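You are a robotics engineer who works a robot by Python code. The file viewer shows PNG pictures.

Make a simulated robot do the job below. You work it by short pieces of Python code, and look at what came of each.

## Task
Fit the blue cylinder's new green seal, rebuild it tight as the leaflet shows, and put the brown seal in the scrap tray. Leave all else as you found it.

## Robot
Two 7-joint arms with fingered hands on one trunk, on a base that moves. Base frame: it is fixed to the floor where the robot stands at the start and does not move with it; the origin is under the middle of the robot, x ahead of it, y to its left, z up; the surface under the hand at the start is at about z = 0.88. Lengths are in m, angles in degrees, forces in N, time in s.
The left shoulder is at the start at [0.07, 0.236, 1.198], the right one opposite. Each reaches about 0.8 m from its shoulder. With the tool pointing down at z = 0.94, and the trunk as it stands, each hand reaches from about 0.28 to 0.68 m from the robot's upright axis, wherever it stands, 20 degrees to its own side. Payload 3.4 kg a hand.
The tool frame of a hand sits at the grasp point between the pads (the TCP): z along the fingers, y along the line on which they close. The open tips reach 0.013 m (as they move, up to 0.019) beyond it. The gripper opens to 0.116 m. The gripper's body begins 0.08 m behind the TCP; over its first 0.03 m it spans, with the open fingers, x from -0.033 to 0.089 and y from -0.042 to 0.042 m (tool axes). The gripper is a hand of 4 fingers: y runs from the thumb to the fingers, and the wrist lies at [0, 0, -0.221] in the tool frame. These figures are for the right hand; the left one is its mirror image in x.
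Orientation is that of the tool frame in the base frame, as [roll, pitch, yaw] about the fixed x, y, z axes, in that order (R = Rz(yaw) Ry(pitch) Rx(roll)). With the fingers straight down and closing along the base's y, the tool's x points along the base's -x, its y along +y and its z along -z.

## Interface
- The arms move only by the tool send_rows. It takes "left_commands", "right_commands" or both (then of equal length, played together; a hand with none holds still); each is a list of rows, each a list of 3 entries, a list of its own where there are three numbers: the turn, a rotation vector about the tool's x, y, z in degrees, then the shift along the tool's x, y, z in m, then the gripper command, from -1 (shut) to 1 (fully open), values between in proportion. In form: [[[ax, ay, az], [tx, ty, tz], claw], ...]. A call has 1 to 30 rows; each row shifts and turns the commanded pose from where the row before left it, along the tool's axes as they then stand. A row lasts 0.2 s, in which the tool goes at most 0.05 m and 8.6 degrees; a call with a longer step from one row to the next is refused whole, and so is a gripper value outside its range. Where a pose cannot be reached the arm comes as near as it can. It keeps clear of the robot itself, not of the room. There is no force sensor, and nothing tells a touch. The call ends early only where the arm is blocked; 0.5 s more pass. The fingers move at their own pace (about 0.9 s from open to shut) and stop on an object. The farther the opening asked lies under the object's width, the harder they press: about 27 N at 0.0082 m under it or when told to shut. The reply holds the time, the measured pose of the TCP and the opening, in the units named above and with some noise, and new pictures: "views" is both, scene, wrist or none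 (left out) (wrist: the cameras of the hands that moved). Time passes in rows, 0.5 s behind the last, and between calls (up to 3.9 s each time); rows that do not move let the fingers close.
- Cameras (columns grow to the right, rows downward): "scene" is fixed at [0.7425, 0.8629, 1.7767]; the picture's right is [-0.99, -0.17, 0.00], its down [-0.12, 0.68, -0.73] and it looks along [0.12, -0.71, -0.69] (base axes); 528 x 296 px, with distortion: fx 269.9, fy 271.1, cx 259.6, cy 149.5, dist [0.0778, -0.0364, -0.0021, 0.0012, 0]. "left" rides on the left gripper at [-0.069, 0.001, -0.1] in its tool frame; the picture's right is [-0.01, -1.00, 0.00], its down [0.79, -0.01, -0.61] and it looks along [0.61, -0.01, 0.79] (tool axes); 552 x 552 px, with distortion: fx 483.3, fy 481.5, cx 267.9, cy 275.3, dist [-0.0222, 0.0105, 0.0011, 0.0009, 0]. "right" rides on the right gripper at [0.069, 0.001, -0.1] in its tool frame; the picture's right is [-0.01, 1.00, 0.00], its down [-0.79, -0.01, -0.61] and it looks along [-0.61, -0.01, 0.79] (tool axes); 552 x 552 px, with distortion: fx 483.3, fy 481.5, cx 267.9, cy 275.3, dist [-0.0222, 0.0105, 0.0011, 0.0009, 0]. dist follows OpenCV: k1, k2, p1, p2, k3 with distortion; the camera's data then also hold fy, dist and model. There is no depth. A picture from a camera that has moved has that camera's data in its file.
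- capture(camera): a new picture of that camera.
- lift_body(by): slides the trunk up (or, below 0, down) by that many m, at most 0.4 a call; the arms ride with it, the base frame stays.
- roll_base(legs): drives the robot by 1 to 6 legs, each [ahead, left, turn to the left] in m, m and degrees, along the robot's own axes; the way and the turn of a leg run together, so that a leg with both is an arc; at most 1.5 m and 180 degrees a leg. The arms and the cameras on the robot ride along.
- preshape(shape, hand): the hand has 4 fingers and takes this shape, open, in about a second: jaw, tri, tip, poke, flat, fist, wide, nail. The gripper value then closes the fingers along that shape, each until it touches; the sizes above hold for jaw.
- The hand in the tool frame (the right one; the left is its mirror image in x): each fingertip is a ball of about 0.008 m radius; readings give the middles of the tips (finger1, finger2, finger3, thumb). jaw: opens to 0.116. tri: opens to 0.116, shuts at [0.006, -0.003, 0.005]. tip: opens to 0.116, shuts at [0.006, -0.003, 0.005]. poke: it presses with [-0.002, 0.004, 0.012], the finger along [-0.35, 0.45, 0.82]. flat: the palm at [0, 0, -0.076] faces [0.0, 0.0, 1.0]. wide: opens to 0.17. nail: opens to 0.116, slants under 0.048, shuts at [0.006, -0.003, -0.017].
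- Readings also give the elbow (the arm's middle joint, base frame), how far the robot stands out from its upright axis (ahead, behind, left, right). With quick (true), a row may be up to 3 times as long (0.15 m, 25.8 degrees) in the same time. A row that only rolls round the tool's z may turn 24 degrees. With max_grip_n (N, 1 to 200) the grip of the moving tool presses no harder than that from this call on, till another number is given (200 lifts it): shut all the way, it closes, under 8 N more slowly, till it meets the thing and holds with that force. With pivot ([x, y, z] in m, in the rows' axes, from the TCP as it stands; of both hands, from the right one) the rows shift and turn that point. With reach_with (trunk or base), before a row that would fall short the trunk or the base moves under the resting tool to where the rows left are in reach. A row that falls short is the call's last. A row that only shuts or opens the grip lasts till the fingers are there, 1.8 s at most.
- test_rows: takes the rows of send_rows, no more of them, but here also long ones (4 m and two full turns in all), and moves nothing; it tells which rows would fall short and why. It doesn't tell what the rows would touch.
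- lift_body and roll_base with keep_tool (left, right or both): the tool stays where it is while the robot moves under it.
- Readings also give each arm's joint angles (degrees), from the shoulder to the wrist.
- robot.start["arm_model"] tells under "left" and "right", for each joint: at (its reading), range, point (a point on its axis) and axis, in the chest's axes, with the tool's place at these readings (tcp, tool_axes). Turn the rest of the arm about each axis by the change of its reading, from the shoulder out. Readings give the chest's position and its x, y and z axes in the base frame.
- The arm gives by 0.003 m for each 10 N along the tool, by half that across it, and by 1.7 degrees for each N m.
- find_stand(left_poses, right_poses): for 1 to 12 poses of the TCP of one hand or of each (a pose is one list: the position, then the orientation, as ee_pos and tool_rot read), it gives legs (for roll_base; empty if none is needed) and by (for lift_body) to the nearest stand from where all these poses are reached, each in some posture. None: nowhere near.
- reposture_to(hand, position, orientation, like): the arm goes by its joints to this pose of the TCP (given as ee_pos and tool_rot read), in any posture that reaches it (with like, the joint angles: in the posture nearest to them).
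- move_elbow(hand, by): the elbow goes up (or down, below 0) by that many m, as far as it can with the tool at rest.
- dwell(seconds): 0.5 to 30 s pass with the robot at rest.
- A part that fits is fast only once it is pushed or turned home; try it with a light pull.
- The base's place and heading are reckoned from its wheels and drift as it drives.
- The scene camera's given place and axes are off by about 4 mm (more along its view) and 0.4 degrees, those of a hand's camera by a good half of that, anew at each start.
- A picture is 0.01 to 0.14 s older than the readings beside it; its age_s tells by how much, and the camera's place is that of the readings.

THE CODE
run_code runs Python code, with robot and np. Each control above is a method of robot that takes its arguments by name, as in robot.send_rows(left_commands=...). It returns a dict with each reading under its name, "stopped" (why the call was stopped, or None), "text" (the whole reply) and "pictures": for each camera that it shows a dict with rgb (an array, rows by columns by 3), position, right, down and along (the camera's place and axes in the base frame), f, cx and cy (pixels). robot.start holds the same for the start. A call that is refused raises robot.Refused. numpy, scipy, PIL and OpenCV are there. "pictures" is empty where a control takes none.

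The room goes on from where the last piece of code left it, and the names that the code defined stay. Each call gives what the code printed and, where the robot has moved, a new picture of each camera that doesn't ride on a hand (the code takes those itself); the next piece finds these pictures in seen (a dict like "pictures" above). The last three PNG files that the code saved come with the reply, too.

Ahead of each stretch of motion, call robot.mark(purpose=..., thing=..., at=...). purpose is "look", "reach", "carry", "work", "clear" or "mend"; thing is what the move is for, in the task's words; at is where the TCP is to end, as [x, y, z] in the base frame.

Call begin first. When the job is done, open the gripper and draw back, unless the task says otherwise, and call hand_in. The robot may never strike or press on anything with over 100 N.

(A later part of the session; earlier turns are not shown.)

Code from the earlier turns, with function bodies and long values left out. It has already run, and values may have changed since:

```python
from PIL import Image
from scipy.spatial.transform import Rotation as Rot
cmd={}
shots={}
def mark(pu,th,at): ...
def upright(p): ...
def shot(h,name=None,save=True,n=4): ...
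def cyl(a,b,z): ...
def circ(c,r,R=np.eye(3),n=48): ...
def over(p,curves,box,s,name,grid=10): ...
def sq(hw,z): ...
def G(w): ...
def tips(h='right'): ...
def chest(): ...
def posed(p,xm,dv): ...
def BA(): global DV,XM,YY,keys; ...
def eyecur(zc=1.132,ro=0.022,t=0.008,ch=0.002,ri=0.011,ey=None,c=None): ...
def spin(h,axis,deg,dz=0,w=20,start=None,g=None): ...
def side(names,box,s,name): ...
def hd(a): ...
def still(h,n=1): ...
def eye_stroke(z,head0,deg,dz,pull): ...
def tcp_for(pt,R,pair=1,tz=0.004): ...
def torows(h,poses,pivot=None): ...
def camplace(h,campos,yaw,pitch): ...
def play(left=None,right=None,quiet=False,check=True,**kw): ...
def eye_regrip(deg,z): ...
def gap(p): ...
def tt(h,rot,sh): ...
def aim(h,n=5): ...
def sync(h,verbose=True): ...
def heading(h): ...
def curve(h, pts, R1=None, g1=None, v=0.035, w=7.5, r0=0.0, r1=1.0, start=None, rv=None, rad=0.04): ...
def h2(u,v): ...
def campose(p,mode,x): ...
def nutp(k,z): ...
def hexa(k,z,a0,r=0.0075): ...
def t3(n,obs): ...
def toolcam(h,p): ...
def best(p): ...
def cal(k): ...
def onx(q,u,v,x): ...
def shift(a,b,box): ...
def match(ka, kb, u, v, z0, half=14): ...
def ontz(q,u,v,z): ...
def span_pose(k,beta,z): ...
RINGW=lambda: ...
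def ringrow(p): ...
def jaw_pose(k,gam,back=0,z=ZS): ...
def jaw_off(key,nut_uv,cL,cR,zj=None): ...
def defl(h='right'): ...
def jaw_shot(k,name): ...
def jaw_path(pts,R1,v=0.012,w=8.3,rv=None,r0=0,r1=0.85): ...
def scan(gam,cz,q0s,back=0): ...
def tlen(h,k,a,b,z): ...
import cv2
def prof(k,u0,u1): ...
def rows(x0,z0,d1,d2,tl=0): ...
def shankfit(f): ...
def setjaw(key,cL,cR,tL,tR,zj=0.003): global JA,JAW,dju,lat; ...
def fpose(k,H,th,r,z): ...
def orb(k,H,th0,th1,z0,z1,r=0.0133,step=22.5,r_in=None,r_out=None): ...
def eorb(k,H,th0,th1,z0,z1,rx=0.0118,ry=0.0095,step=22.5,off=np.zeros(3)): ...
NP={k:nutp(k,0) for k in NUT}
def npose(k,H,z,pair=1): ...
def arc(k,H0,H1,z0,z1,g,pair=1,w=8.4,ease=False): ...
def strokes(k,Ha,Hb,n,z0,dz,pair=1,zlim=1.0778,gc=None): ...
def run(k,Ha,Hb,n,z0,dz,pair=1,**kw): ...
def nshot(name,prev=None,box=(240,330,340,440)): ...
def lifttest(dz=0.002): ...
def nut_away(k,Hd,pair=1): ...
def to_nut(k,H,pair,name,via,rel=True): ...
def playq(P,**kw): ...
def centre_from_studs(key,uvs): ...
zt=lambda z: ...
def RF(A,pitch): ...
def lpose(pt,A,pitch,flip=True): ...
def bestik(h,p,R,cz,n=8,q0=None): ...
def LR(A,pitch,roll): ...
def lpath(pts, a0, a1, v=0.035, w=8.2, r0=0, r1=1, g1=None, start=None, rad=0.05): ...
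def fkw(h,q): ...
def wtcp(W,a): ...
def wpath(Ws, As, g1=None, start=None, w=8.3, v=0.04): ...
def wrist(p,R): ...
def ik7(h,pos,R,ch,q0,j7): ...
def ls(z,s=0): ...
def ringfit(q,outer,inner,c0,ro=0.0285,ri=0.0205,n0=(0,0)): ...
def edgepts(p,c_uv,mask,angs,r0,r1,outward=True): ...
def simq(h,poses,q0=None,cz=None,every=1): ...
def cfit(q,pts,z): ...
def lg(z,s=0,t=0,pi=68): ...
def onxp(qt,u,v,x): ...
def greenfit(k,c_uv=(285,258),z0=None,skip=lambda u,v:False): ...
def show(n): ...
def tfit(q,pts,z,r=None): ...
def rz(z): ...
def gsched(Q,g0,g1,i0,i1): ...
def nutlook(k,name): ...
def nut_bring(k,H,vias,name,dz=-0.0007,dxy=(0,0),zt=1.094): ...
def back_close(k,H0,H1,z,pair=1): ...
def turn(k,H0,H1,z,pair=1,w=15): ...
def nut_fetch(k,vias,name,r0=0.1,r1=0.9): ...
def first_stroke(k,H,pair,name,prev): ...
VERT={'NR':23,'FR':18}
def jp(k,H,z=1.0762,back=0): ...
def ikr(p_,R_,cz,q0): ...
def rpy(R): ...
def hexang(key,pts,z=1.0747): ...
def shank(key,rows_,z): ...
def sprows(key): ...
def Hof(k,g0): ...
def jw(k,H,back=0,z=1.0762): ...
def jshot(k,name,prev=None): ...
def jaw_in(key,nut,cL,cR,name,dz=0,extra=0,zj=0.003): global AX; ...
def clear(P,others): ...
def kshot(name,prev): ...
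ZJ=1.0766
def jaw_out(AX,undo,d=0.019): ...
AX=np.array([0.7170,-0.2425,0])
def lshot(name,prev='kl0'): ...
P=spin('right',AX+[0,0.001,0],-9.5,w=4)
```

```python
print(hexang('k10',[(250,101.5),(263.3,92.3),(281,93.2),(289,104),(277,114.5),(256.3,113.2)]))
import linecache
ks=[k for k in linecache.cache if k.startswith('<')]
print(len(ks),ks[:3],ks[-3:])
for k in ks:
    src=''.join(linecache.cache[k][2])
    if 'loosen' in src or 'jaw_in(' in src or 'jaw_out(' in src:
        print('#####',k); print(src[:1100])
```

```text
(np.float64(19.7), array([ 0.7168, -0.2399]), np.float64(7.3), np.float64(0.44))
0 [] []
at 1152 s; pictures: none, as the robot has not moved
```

```python
ks=list(linecache.cache)
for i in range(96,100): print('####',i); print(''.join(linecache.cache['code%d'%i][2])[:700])
for k in ['r74','r75','r76','r77','r78','r79','r80','r82','r83','k2','k3','k5','k6','k7','k8','k9','k10']:
    if k in shots:
        p=shots[k]; c=p.get('aim',p['cmd']); v=-c[1][:,0]
        print(k,'H',round(np.degrees(np.arctan2(v[1],v[0])),1),(c[1].T@(p['tcp']-c[0])*1000).round(1),Rot.from_matrix(c[1].T@p['R']).as_rotvec(degrees=True).round(1),[round(t[1]*1000,1) for t in p['tips']])
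side([k for k in ['r75','r76','r77','r78','r79','r80'] if k in shots],(235,70,325,140),4,'b.png')
```

```text
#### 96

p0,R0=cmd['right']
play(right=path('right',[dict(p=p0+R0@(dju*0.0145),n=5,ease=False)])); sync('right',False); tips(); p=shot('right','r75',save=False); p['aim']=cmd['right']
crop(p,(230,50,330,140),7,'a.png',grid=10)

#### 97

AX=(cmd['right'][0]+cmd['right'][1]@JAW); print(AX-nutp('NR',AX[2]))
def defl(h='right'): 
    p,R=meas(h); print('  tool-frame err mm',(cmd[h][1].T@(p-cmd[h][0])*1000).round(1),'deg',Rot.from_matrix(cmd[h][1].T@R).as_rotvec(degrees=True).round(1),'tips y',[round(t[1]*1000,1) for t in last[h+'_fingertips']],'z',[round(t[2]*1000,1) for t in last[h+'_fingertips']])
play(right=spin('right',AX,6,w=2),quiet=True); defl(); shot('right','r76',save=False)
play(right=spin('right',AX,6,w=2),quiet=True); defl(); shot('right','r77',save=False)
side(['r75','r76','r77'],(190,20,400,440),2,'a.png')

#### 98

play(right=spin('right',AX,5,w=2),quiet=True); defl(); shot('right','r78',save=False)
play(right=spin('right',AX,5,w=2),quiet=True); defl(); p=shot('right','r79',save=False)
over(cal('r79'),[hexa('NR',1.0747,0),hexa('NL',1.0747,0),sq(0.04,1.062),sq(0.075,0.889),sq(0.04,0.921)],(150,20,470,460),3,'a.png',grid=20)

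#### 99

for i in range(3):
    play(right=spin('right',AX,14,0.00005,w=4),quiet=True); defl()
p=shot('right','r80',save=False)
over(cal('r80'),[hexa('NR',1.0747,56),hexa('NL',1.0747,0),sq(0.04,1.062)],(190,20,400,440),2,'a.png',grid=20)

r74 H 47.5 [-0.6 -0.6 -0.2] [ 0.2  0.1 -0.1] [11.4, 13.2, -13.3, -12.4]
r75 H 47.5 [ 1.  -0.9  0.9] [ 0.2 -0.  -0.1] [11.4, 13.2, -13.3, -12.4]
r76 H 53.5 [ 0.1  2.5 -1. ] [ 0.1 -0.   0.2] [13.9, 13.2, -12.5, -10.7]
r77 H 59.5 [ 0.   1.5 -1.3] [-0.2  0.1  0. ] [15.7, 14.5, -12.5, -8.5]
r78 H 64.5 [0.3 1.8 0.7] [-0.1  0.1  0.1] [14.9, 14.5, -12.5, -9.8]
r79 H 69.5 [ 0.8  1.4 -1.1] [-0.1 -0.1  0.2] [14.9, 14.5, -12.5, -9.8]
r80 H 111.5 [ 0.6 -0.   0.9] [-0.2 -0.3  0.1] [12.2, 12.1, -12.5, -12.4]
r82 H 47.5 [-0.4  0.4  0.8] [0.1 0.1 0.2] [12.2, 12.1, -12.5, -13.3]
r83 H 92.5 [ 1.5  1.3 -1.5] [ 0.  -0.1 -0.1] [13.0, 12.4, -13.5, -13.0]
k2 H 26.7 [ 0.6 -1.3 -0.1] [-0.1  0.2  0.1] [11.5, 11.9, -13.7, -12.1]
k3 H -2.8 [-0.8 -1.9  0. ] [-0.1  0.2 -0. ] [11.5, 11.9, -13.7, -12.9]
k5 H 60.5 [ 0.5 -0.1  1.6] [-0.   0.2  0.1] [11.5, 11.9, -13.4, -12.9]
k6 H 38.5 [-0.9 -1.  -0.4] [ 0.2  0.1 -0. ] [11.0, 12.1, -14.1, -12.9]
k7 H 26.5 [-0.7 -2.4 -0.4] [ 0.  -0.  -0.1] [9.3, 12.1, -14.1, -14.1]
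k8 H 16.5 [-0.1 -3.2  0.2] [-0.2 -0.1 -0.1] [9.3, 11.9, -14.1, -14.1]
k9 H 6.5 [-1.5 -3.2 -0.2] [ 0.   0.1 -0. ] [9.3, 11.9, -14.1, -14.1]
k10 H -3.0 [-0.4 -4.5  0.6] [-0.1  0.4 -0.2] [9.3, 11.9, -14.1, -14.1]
at 1152 s; pictures: none, as the robot has not moved
```

```python
VERT['FR']=20.0
def rejaw(k,AX,undo,g0,name,prev,back=0.018):
    H=Hof(k,g0); print('H',H)
    P=jaw_out(AX,undo)
    P2=spin('right',NP[k],H-heading('right')-undo,w=8.3,start=P[-1])
    pe,Re=jp(k,H,ZJ,back); dd=pe-P2[-1][0]; print(dd)
    P2=[(p+dd*(i+1)/len(P2),R,g) for i,(p,R,g) in enumerate(P2)]
    mark('reach','nut, next flats',pe)
    play(right=P+P2); defl(); jshot(k,name,prev)
rejaw('FR',AX+[0,0.0005,0],7,260,'k11','k4')
```

```text
H 65.1
[-0.00081949  0.00287095  0.        ]
right pos [ 0.676  -0.337   1.0769] err mm [-1.8  1.3  0.3] deg [-0.1  0.3 -0.1] w 0.01 q [110.1, 33.5, -100.3, 52.9, 102.7, -100.8, -156.8] t 1156.3
  tool-frame err mm [-0.5  2.2 -0.3] deg [-0.2  0.2  0.1] tips y [12.0, 11.2, -13.3, -12.4] z [3.4, 4.8, 4.2, 3.4]
pred nut [[274.1  78.5]] H 65.1
at 1156 s; pictures: scene, a.png
```

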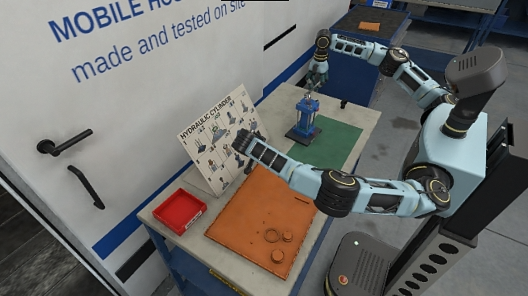

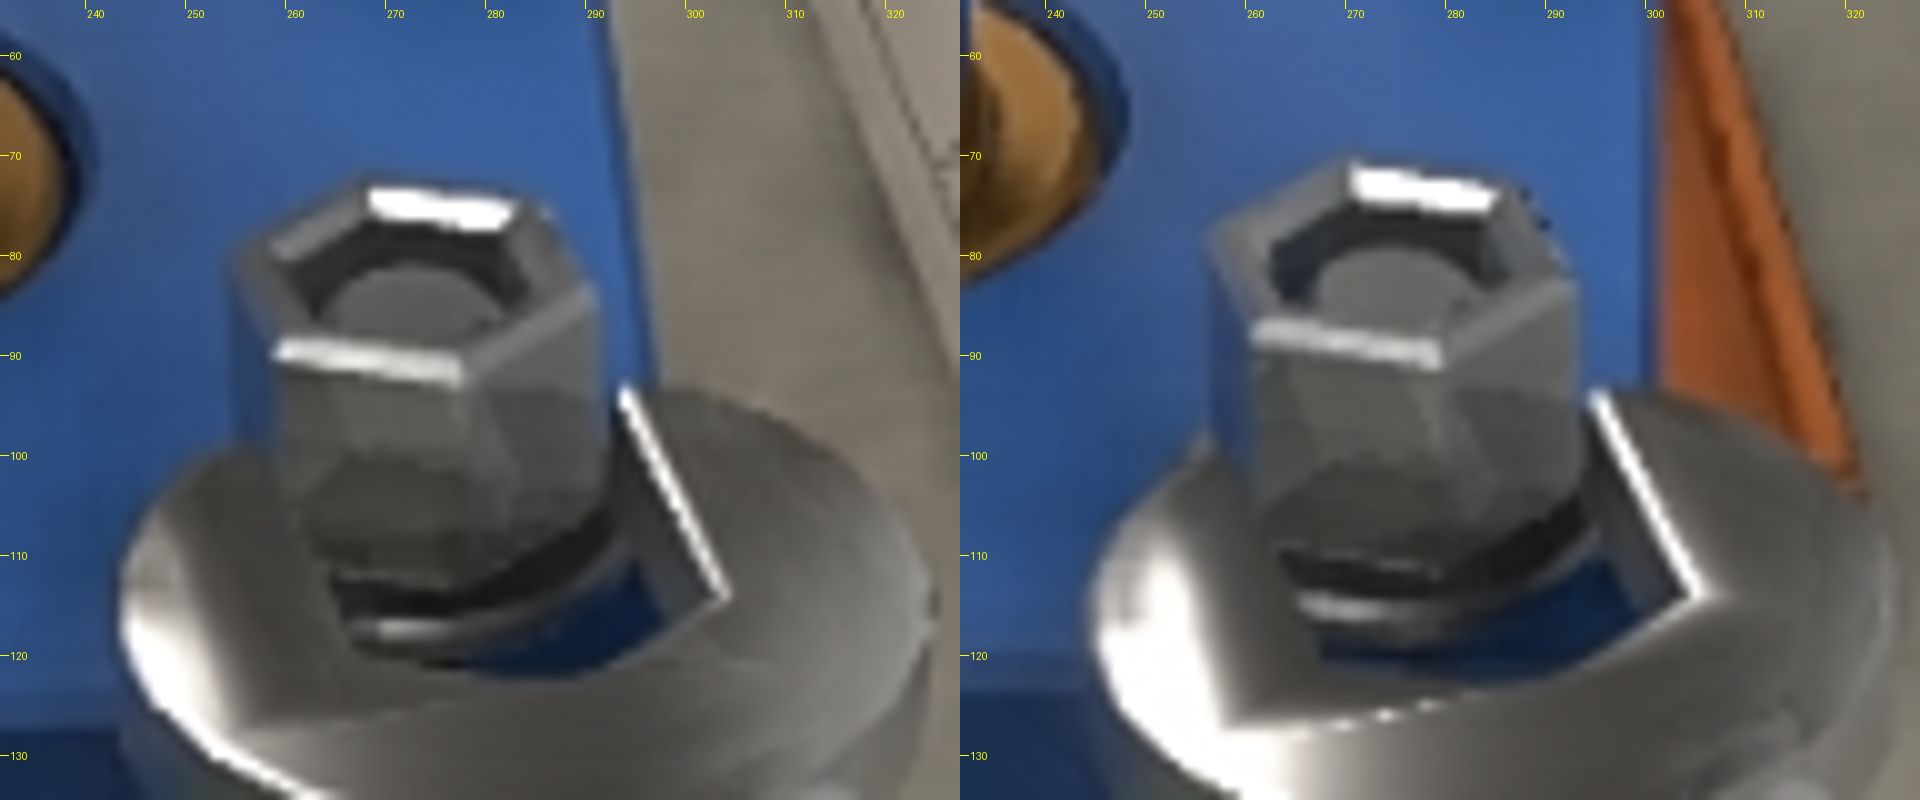

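```python
print(hexang('k11',[(256.3,77.5),(270,70),(287,72),(293,82.5),(279.5,90.8),(260.8,88)]))
jaw_in('k11',(274.6,80.2),(267.6,120),(305.2,114),'k12',zj=0.0045,extra=0.0008,dz=0.0003); print(AX)
```

```text
(np.float64(20.9), array([ 0.7169, -0.2422]), np.float64(7.3), np.float64(0.37))
nut-jaw along 17.0 left -1.09 jaw [-0.0872  0.0003  0.0045]
  tool-frame err mm [ 0.4 -0.5 -0.3] deg [-0.2  0.1  0.1] tips y [11.6, 11.2, -12.9, -12.5] z [4.8, 4.8, 4.3, 4.2]
[ 0.71796058 -0.24207544  1.076775  ]
at 1158 s; pictures: scene, a.png
```

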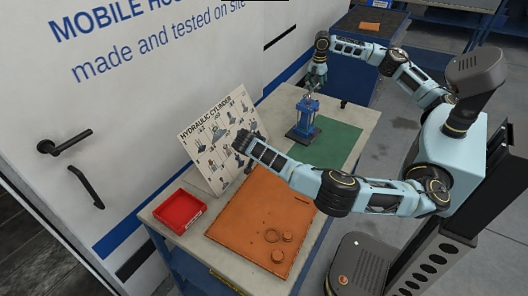

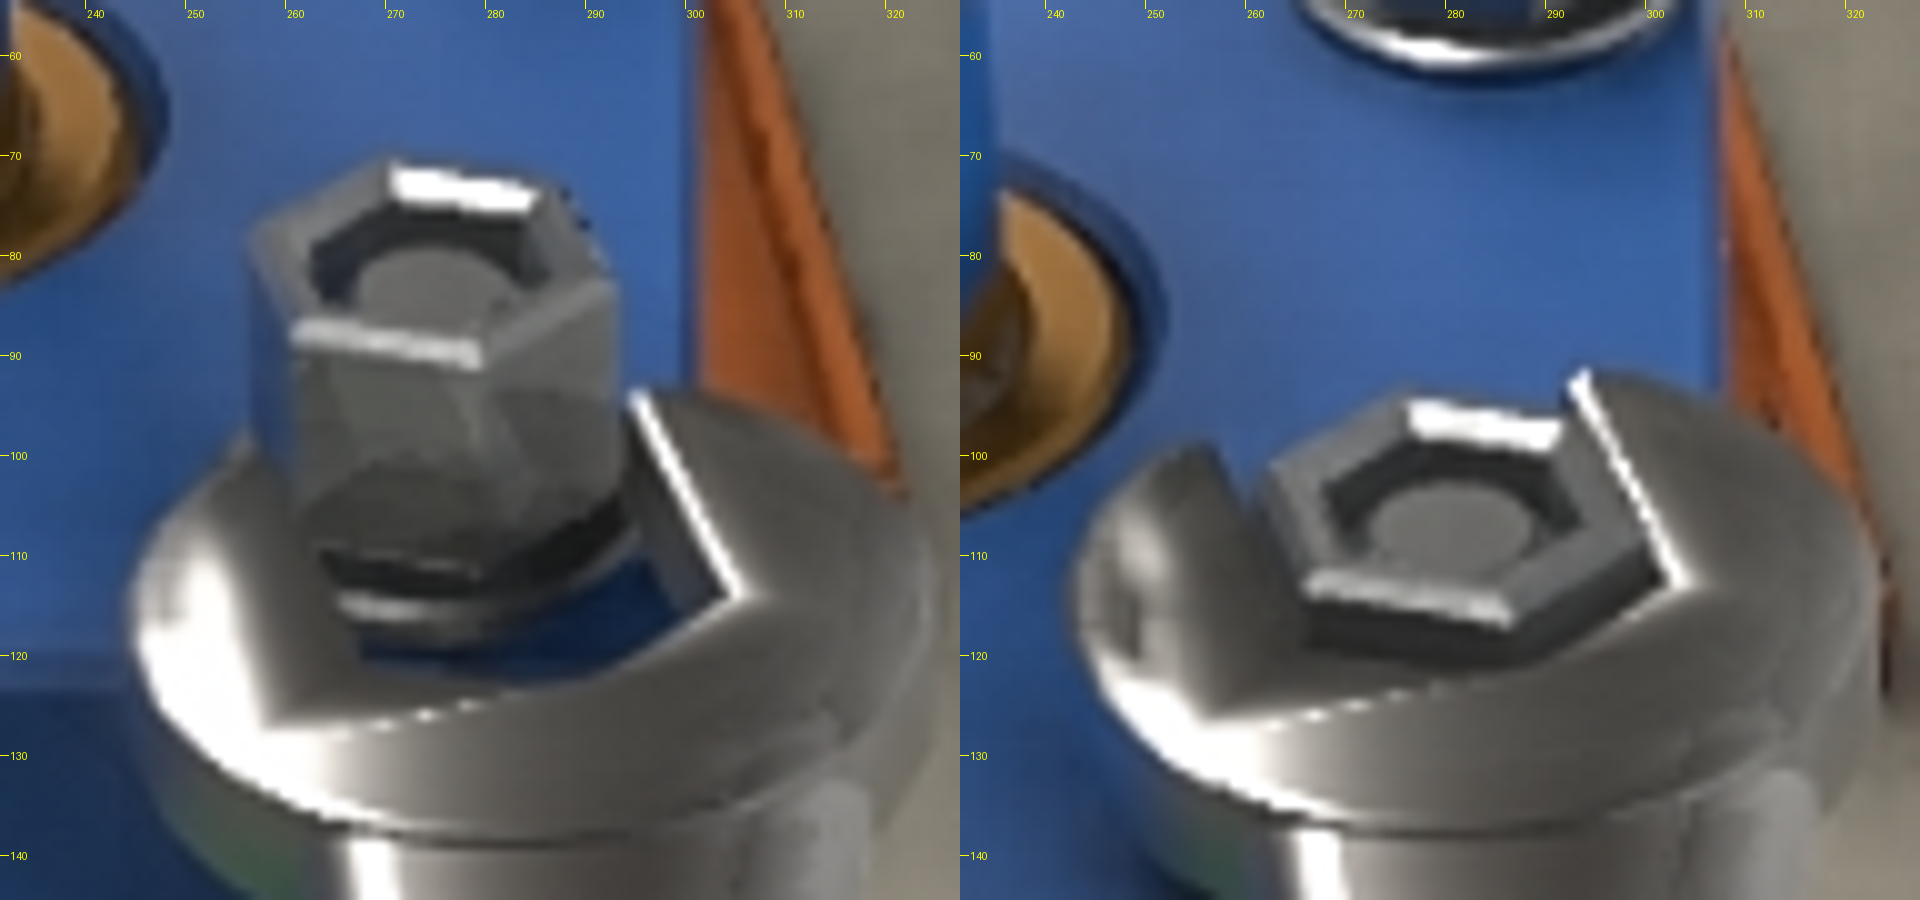

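```python
AX=np.array([0.7173,-0.2420,0])
P=spin('right',AX,-22,w=4.5,dz=-0.0006)
mark('work','first nut: tighten with the spanner',P[-1][0])
play(right=P); defl(); kshot('k13','k12'); lshot('kl6')
```

```text
right pos [ 0.6563 -0.3054  1.0767] err mm [ 1.8 -3.3  0.5] deg [-0.2 -0.3  0.1] w 0.0101 q [113.3, 39.8, -101.4, 69.5, 105.0, -99.1, -125.0] t 1159.7
  tool-frame err mm [ 0.9 -3.6 -0.5] deg [ 0.3 -0.1 -0.1] tips y [10.1, 11.3, -14.1, -14.5] z [4.7, 4.0, 6.0, 5.1]
H 43.1
[('head', [1.05, -0.43]), ('plate', [0.92, -0.2]), ('bg', [0.79, -0.36])]
at 1160 s; pictures: scene, a.png
```

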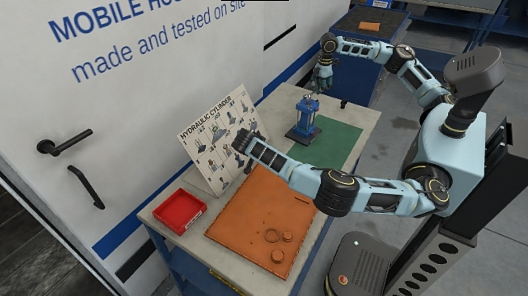

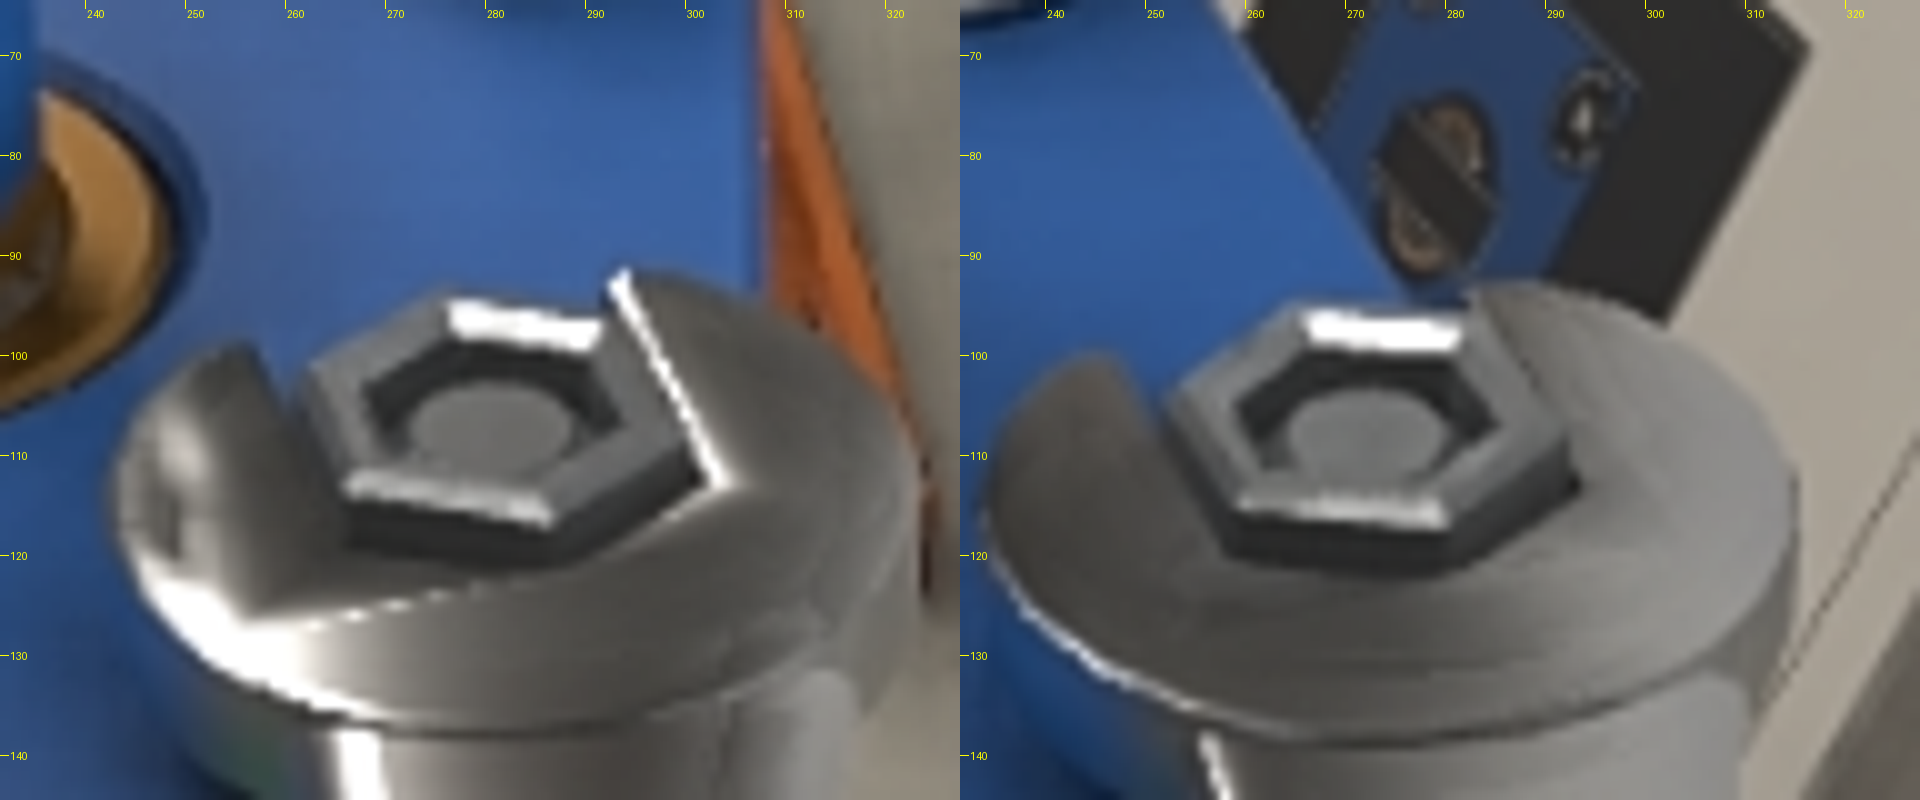

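```python
print(hexang('k13',[(251.8,104),(264.5,94.2),(282.5,95),(291.5,106),(279.7,116.7),(259,115.3)]))
P=spin('right',AX+[0,0.0005,0],-8,w=2.7)
play(right=P); defl(); kshot('k14','k13'); lshot('kl7')
```

```text
(np.float64(7.5), array([ 0.7151, -0.241 ]), np.float64(7.3), np.float64(0.42))
right pos [ 0.6489 -0.2973  1.0753] err mm [ 2.2 -4.5 -0.9] deg [-0.1 -0.3  0.3] w 0.0102 q [114.7, 41.5, -103.0, 74.1, 106.3, -98.1, -114.6] t 1161.1
  tool-frame err mm [ 0.8 -5.   0.9] deg [ 0.3 -0.2 -0.3] tips y [8.9, 11.3, -14.1, -14.5] z [3.9, 4.0, 6.0, 5.1]
H 35.1
[('head', [1.21, -0.63]), ('plate', [1.15, -0.49]), ('bg', [15.79, -0.08])]
at 1161 s; pictures: scene, a.png
```

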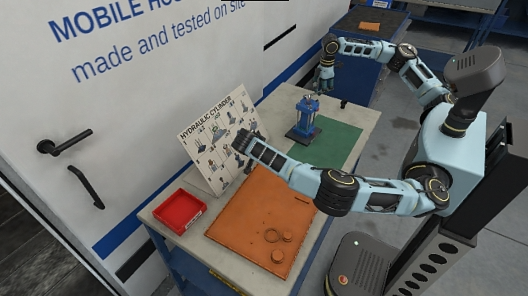

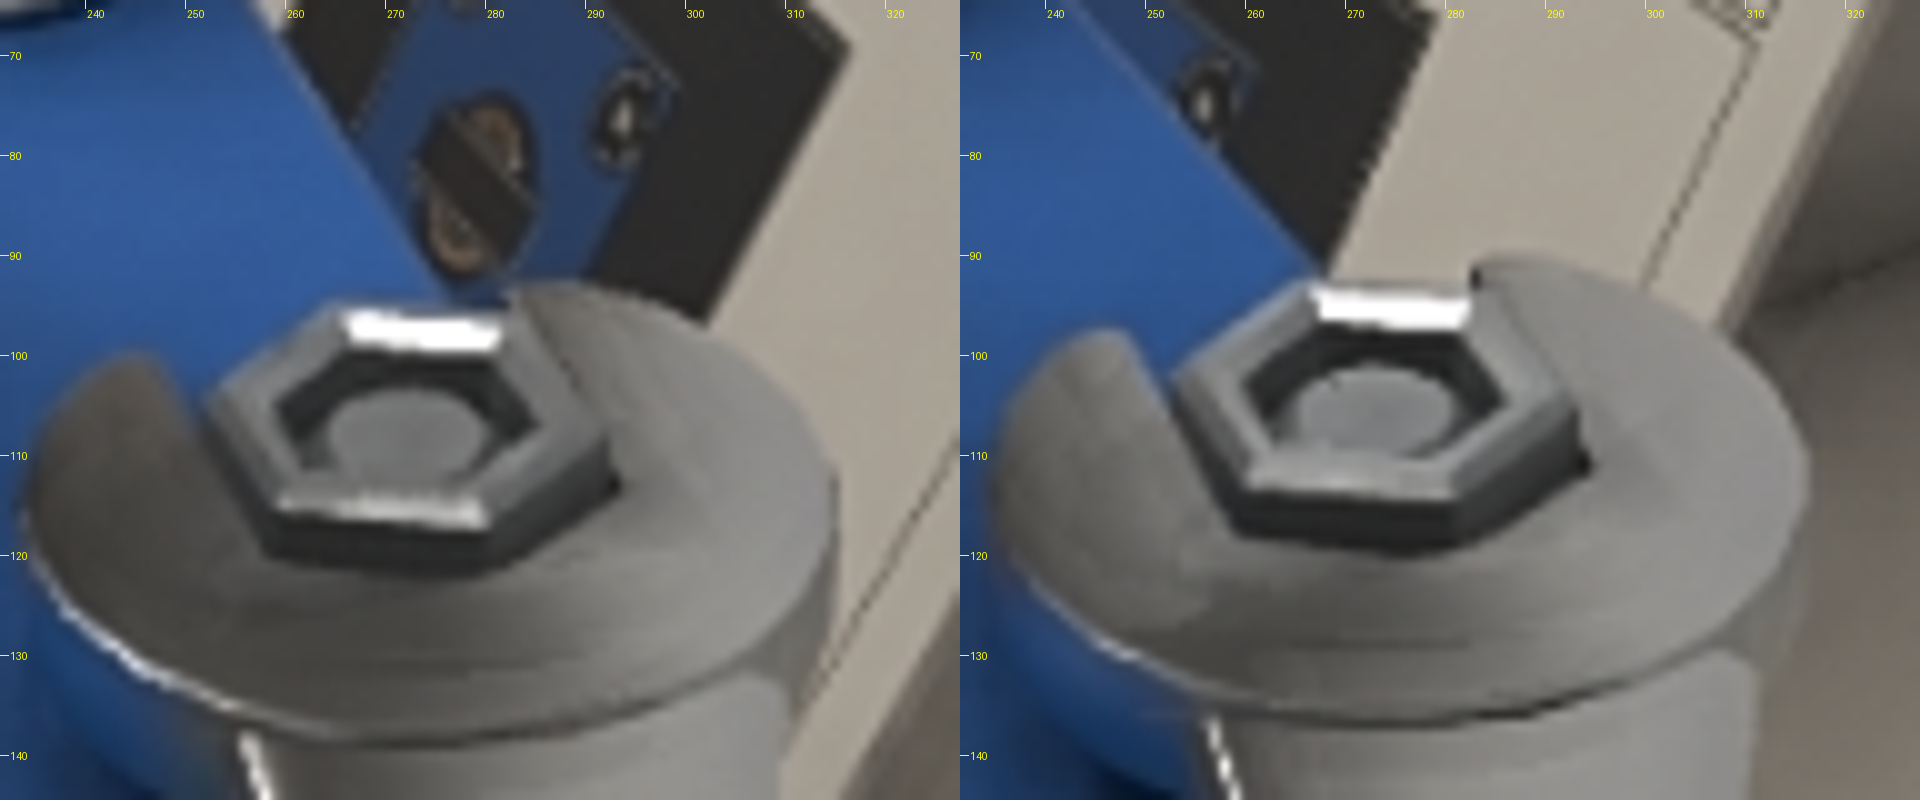

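```python
print(hexang('k14',[(252.8,101.8),(265.8,92),(283.5,93),(292.5,104),(280.7,114),(260,112.8)]))
def lshot(name,prev='kl0'):
    q=shot('left',name,save=False); q['aim']=cmd['left']
    a=shots[prev]['rgb'].mean(2).astype(np.float32); b=q['rgb'].mean(2).astype(np.float32)
    out={}
    for nm,(x0,y0,x1,y1) in dict(head=(232,178,342,215),plate=(200,335,350,380),tray=(125,450,260,545),mat=(425,280,465,340)).items():
        W=np.eye(2,3,dtype=np.float32); W[:,2]=x0,y0
        try: _,W=cv2.findTransformECC(a[y0:y1,x0:x1],b,W,cv2.MOTION_TRANSLATION,(3,100,1e-6),None,3); out[nm]=(W[:,2]-[x0,y0]).round(2).tolist()
        except Exception as e: out[nm]=None
    print(out)
P=spin('right',AX+[0,0.0005,0],-8,w=2.7)
play(right=P); defl(); kshot('k15','k14'); lshot('kl8')
```

```text
(np.float64(59.2), array([ 0.7166, -0.2406]), np.float64(7.3), np.float64(0.45))
right pos [ 0.6426 -0.2868  1.0753] err mm [ 2.4 -4.3 -0.9] deg [-0.1 -0.   0.2] w 0.01 q [115.2, 42.4, -102.7, 77.2, 106.6, -98.1, -104.2] t 1162.3
  tool-frame err mm [-0.2 -4.9  0.9] deg [ 0.1 -0.  -0.2] tips y [8.9, 11.8, -14.1, -16.1] z [3.9, 4.8, 6.0, 5.4]
H 27.1
{'head': [1.02, -0.56], 'plate': [0.9, -0.07], 'tray': [1.24, 0.54], 'mat': [0.76, 0.05]}
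at 1162 s; pictures: scene, a.png
```

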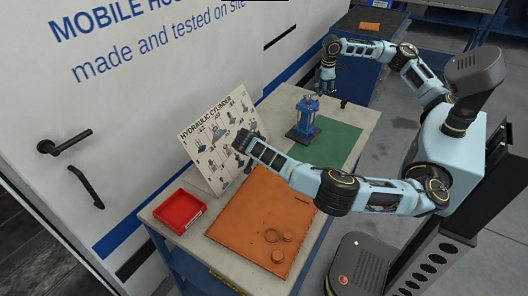

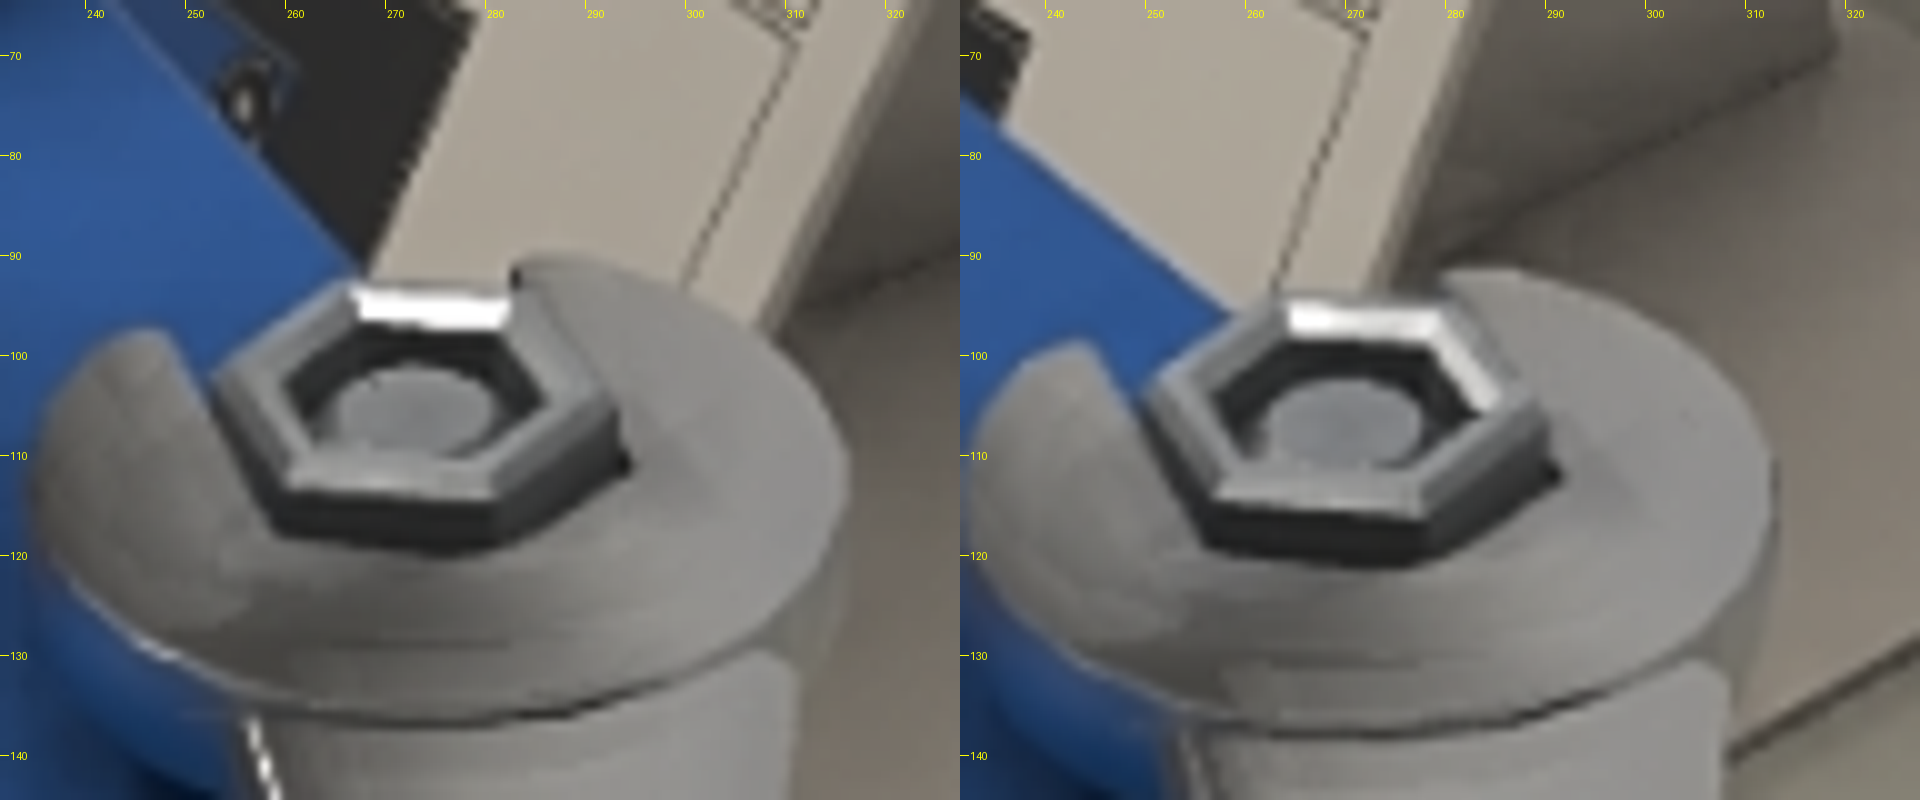

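```python
print(hexang('k15',[(249.7,103),(262.3,93.3),(280.3,94),(289.5,105),(277.7,115.3),(257,114.3)]))
print(list(shots)[:60])
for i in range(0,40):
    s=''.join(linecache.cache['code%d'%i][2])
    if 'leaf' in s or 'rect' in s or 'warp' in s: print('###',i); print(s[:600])
import os; print([f for f in os.listdir('.') if f.endswith('.png')][:80])
```

```text
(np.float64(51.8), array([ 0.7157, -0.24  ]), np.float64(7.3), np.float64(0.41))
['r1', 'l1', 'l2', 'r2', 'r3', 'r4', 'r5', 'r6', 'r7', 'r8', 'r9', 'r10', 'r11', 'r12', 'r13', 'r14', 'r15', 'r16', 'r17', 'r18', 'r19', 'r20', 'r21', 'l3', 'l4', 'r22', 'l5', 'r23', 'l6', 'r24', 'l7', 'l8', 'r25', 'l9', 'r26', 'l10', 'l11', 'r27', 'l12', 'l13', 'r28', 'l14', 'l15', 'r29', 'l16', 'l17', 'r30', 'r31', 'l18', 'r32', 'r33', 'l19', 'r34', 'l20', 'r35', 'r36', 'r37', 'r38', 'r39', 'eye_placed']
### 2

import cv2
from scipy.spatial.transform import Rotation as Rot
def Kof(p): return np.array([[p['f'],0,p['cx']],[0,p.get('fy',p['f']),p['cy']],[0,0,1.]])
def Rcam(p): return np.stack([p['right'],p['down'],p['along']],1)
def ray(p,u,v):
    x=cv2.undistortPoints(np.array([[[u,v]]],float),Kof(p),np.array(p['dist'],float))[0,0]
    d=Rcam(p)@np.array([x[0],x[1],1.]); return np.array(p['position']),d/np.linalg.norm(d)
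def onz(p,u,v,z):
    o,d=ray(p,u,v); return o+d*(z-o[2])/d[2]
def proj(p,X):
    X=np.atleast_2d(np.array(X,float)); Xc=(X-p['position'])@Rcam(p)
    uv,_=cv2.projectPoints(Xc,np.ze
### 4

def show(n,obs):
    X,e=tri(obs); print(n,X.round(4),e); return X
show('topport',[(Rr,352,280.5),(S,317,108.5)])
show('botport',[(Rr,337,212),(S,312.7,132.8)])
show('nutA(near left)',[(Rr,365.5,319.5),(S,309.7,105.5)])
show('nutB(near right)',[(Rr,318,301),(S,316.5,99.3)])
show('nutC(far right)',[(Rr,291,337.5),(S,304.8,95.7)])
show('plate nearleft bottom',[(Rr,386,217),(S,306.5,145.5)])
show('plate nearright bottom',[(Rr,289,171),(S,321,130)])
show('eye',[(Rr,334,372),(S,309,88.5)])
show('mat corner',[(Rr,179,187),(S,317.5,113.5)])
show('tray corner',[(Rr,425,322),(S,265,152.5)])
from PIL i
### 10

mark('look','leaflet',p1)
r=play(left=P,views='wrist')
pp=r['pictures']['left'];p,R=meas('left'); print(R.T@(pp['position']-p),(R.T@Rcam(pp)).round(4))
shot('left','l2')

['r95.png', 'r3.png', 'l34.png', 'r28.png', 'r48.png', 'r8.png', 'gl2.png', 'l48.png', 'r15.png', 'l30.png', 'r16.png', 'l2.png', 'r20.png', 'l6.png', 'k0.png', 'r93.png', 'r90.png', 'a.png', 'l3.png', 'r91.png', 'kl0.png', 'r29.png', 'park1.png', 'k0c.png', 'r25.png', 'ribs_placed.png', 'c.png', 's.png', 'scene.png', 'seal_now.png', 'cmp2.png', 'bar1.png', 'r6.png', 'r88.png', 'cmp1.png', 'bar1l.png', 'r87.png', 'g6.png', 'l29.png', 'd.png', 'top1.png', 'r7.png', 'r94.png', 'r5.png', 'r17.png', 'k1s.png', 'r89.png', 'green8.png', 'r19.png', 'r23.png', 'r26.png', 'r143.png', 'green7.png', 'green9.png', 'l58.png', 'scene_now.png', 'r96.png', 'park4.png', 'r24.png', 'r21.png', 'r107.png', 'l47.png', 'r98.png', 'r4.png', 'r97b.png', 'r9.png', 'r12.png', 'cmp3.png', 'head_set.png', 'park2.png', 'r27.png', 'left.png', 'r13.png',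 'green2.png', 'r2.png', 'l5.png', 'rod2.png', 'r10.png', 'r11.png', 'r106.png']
at 1162 s; pictures: none, as the robot has not moved
```

View /tmp/l2.png

```text
The path /tmp/l2.png does not exist. Please provide a valid path.
```

```python
p=shots['l2']; Image.fromarray(p['rgb']).resize((1656,1656),Image.BICUBIC).save('leaf_again.png'); print(os.getcwd())
p=shots['l1']; Image.fromarray(p['rgb']).resize((1104,1104),Image.BICUBIC).save('leaf_again1.png')
```

```text
/workdir/runs/start0
at 1162 s; pictures: leaf_again.png, leaf_again1.png
```

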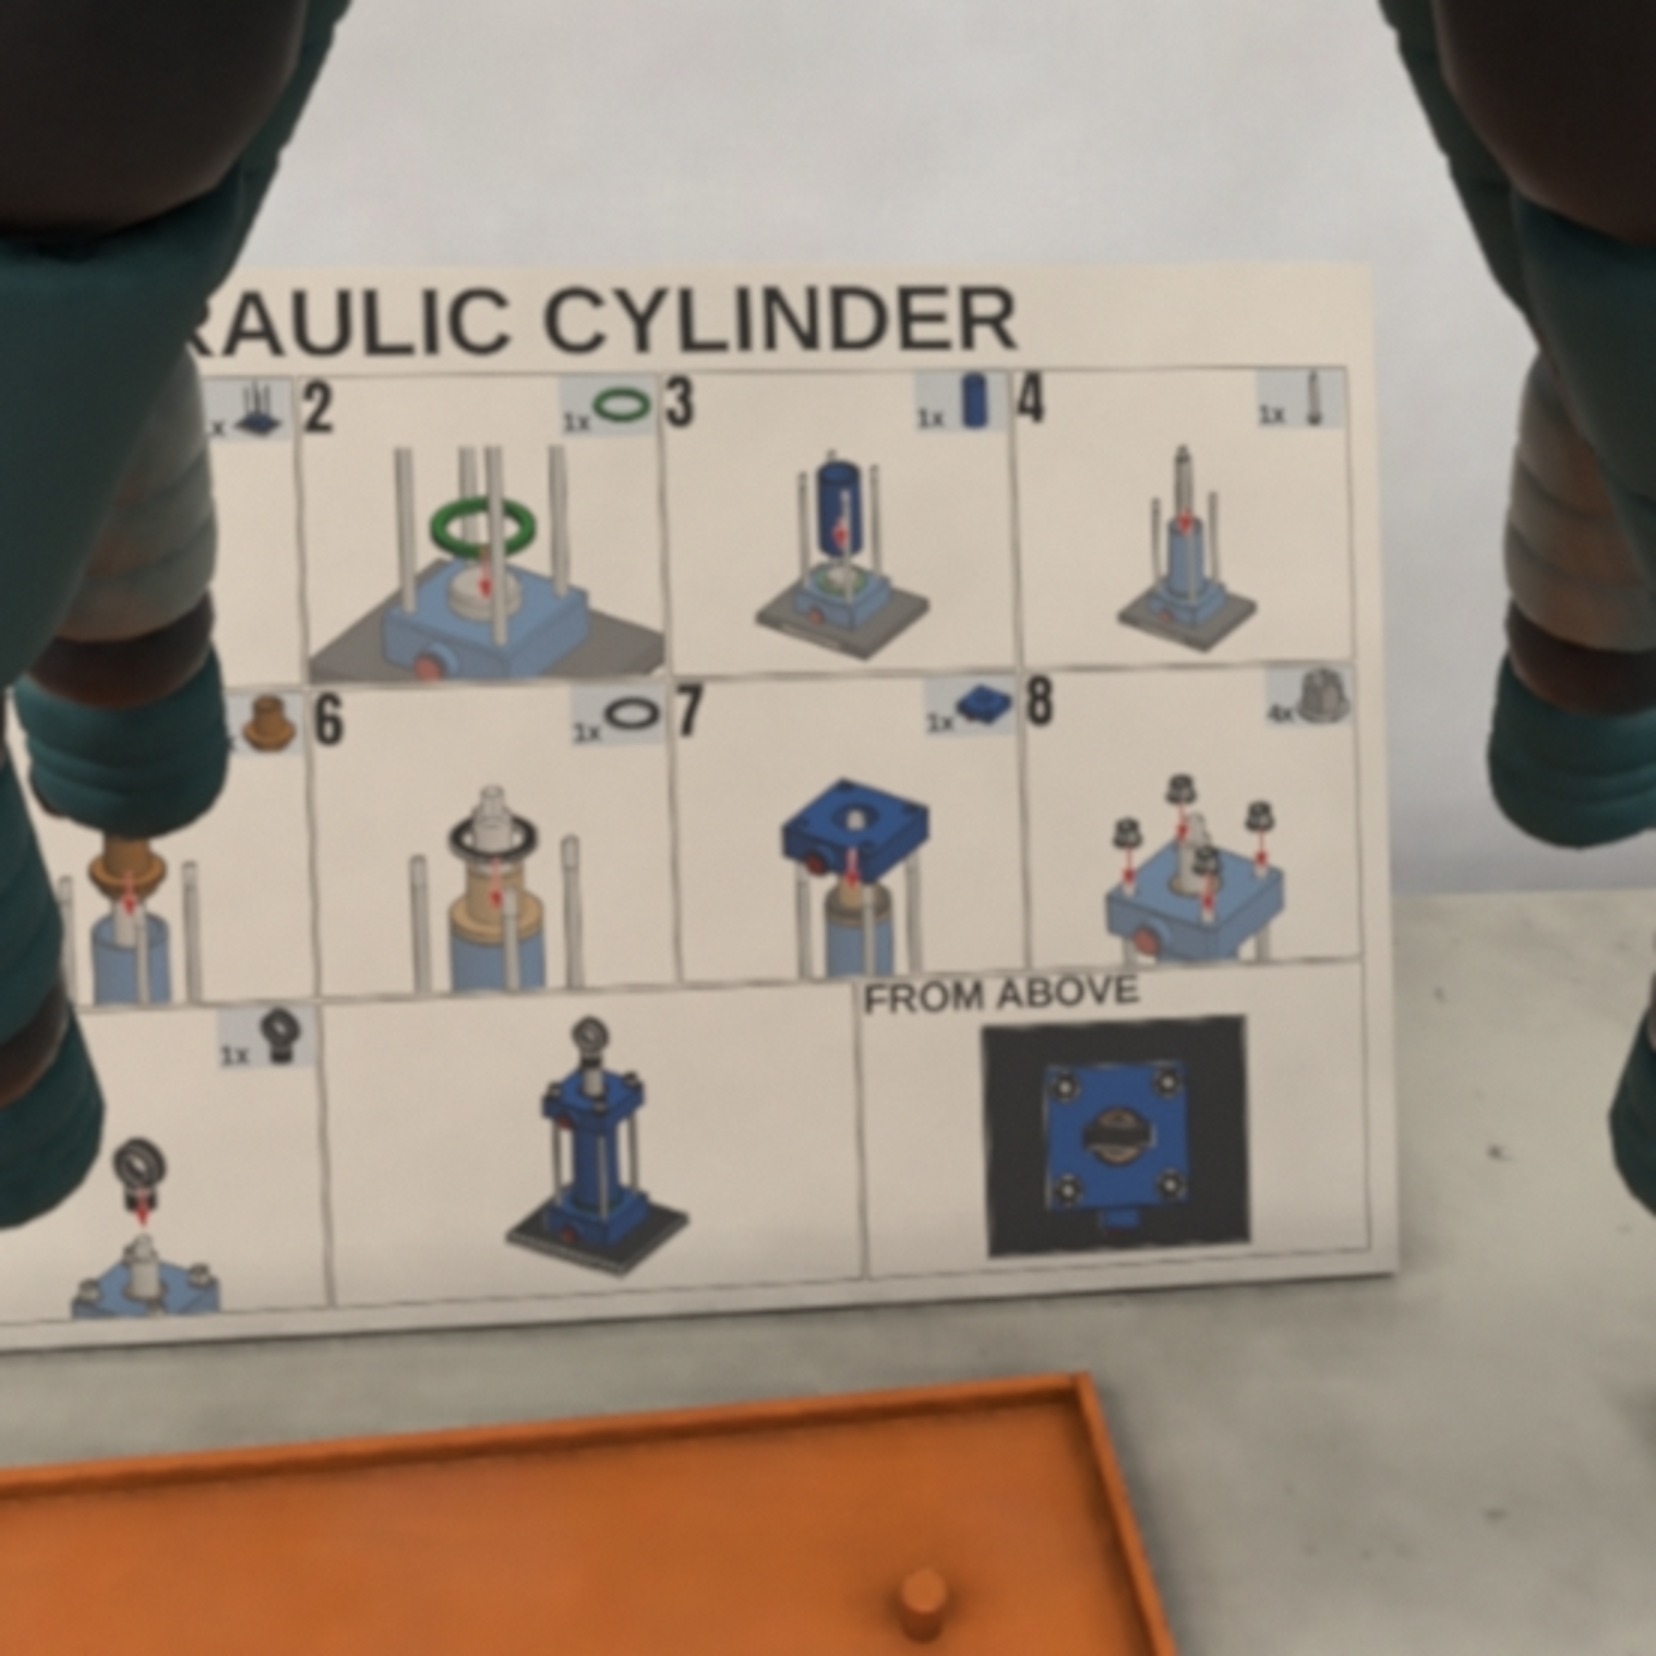

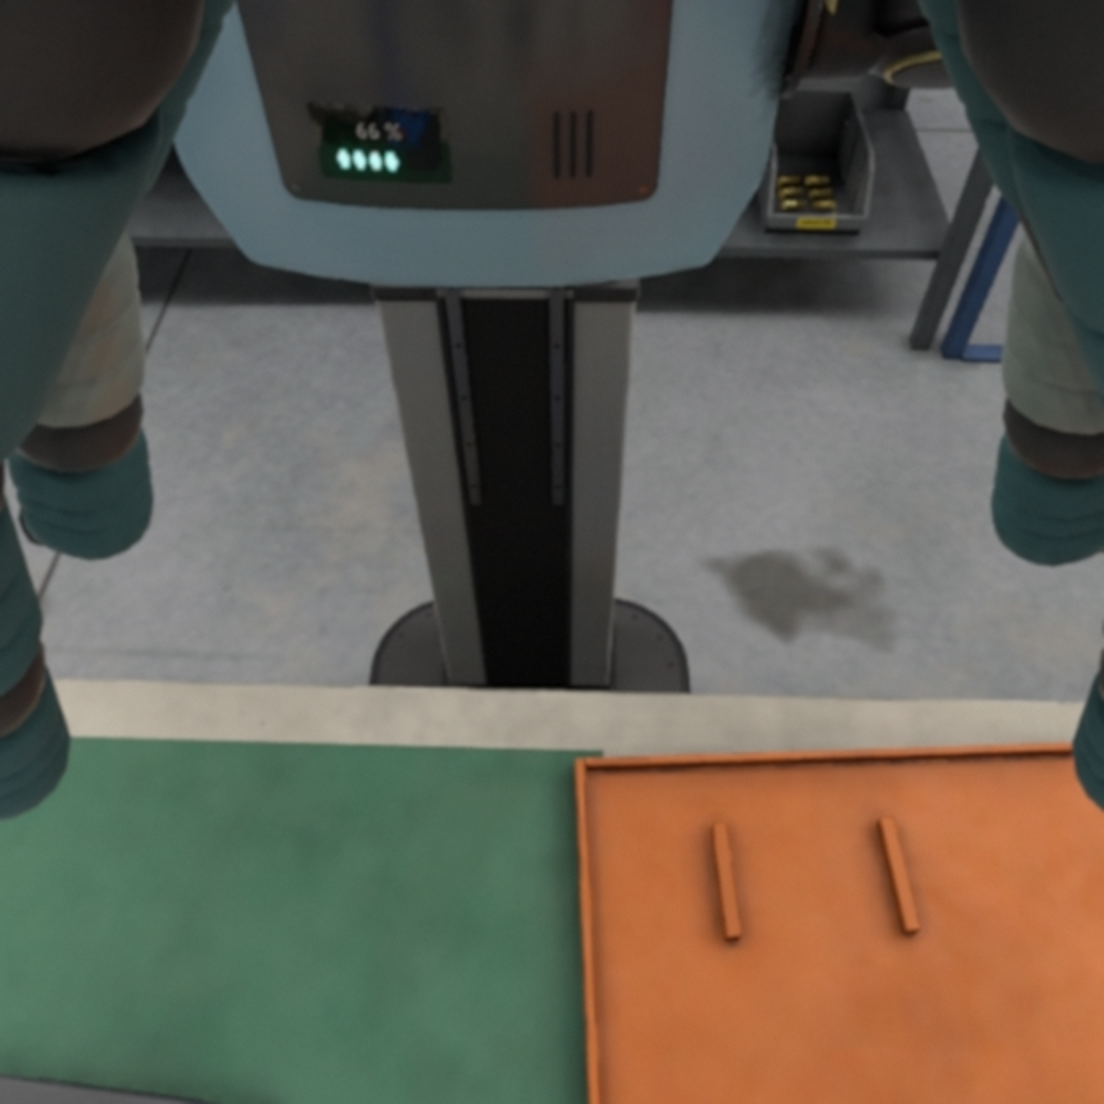

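```python
side(['r75','r76','r77'],(245,80,325,130),8,'loos1.png'); side(['r78','r79','r80'],(245,80,325,130),8,'loos2.png')
```

```text
at 1162 s; pictures: loos1.png, loos2.png
```

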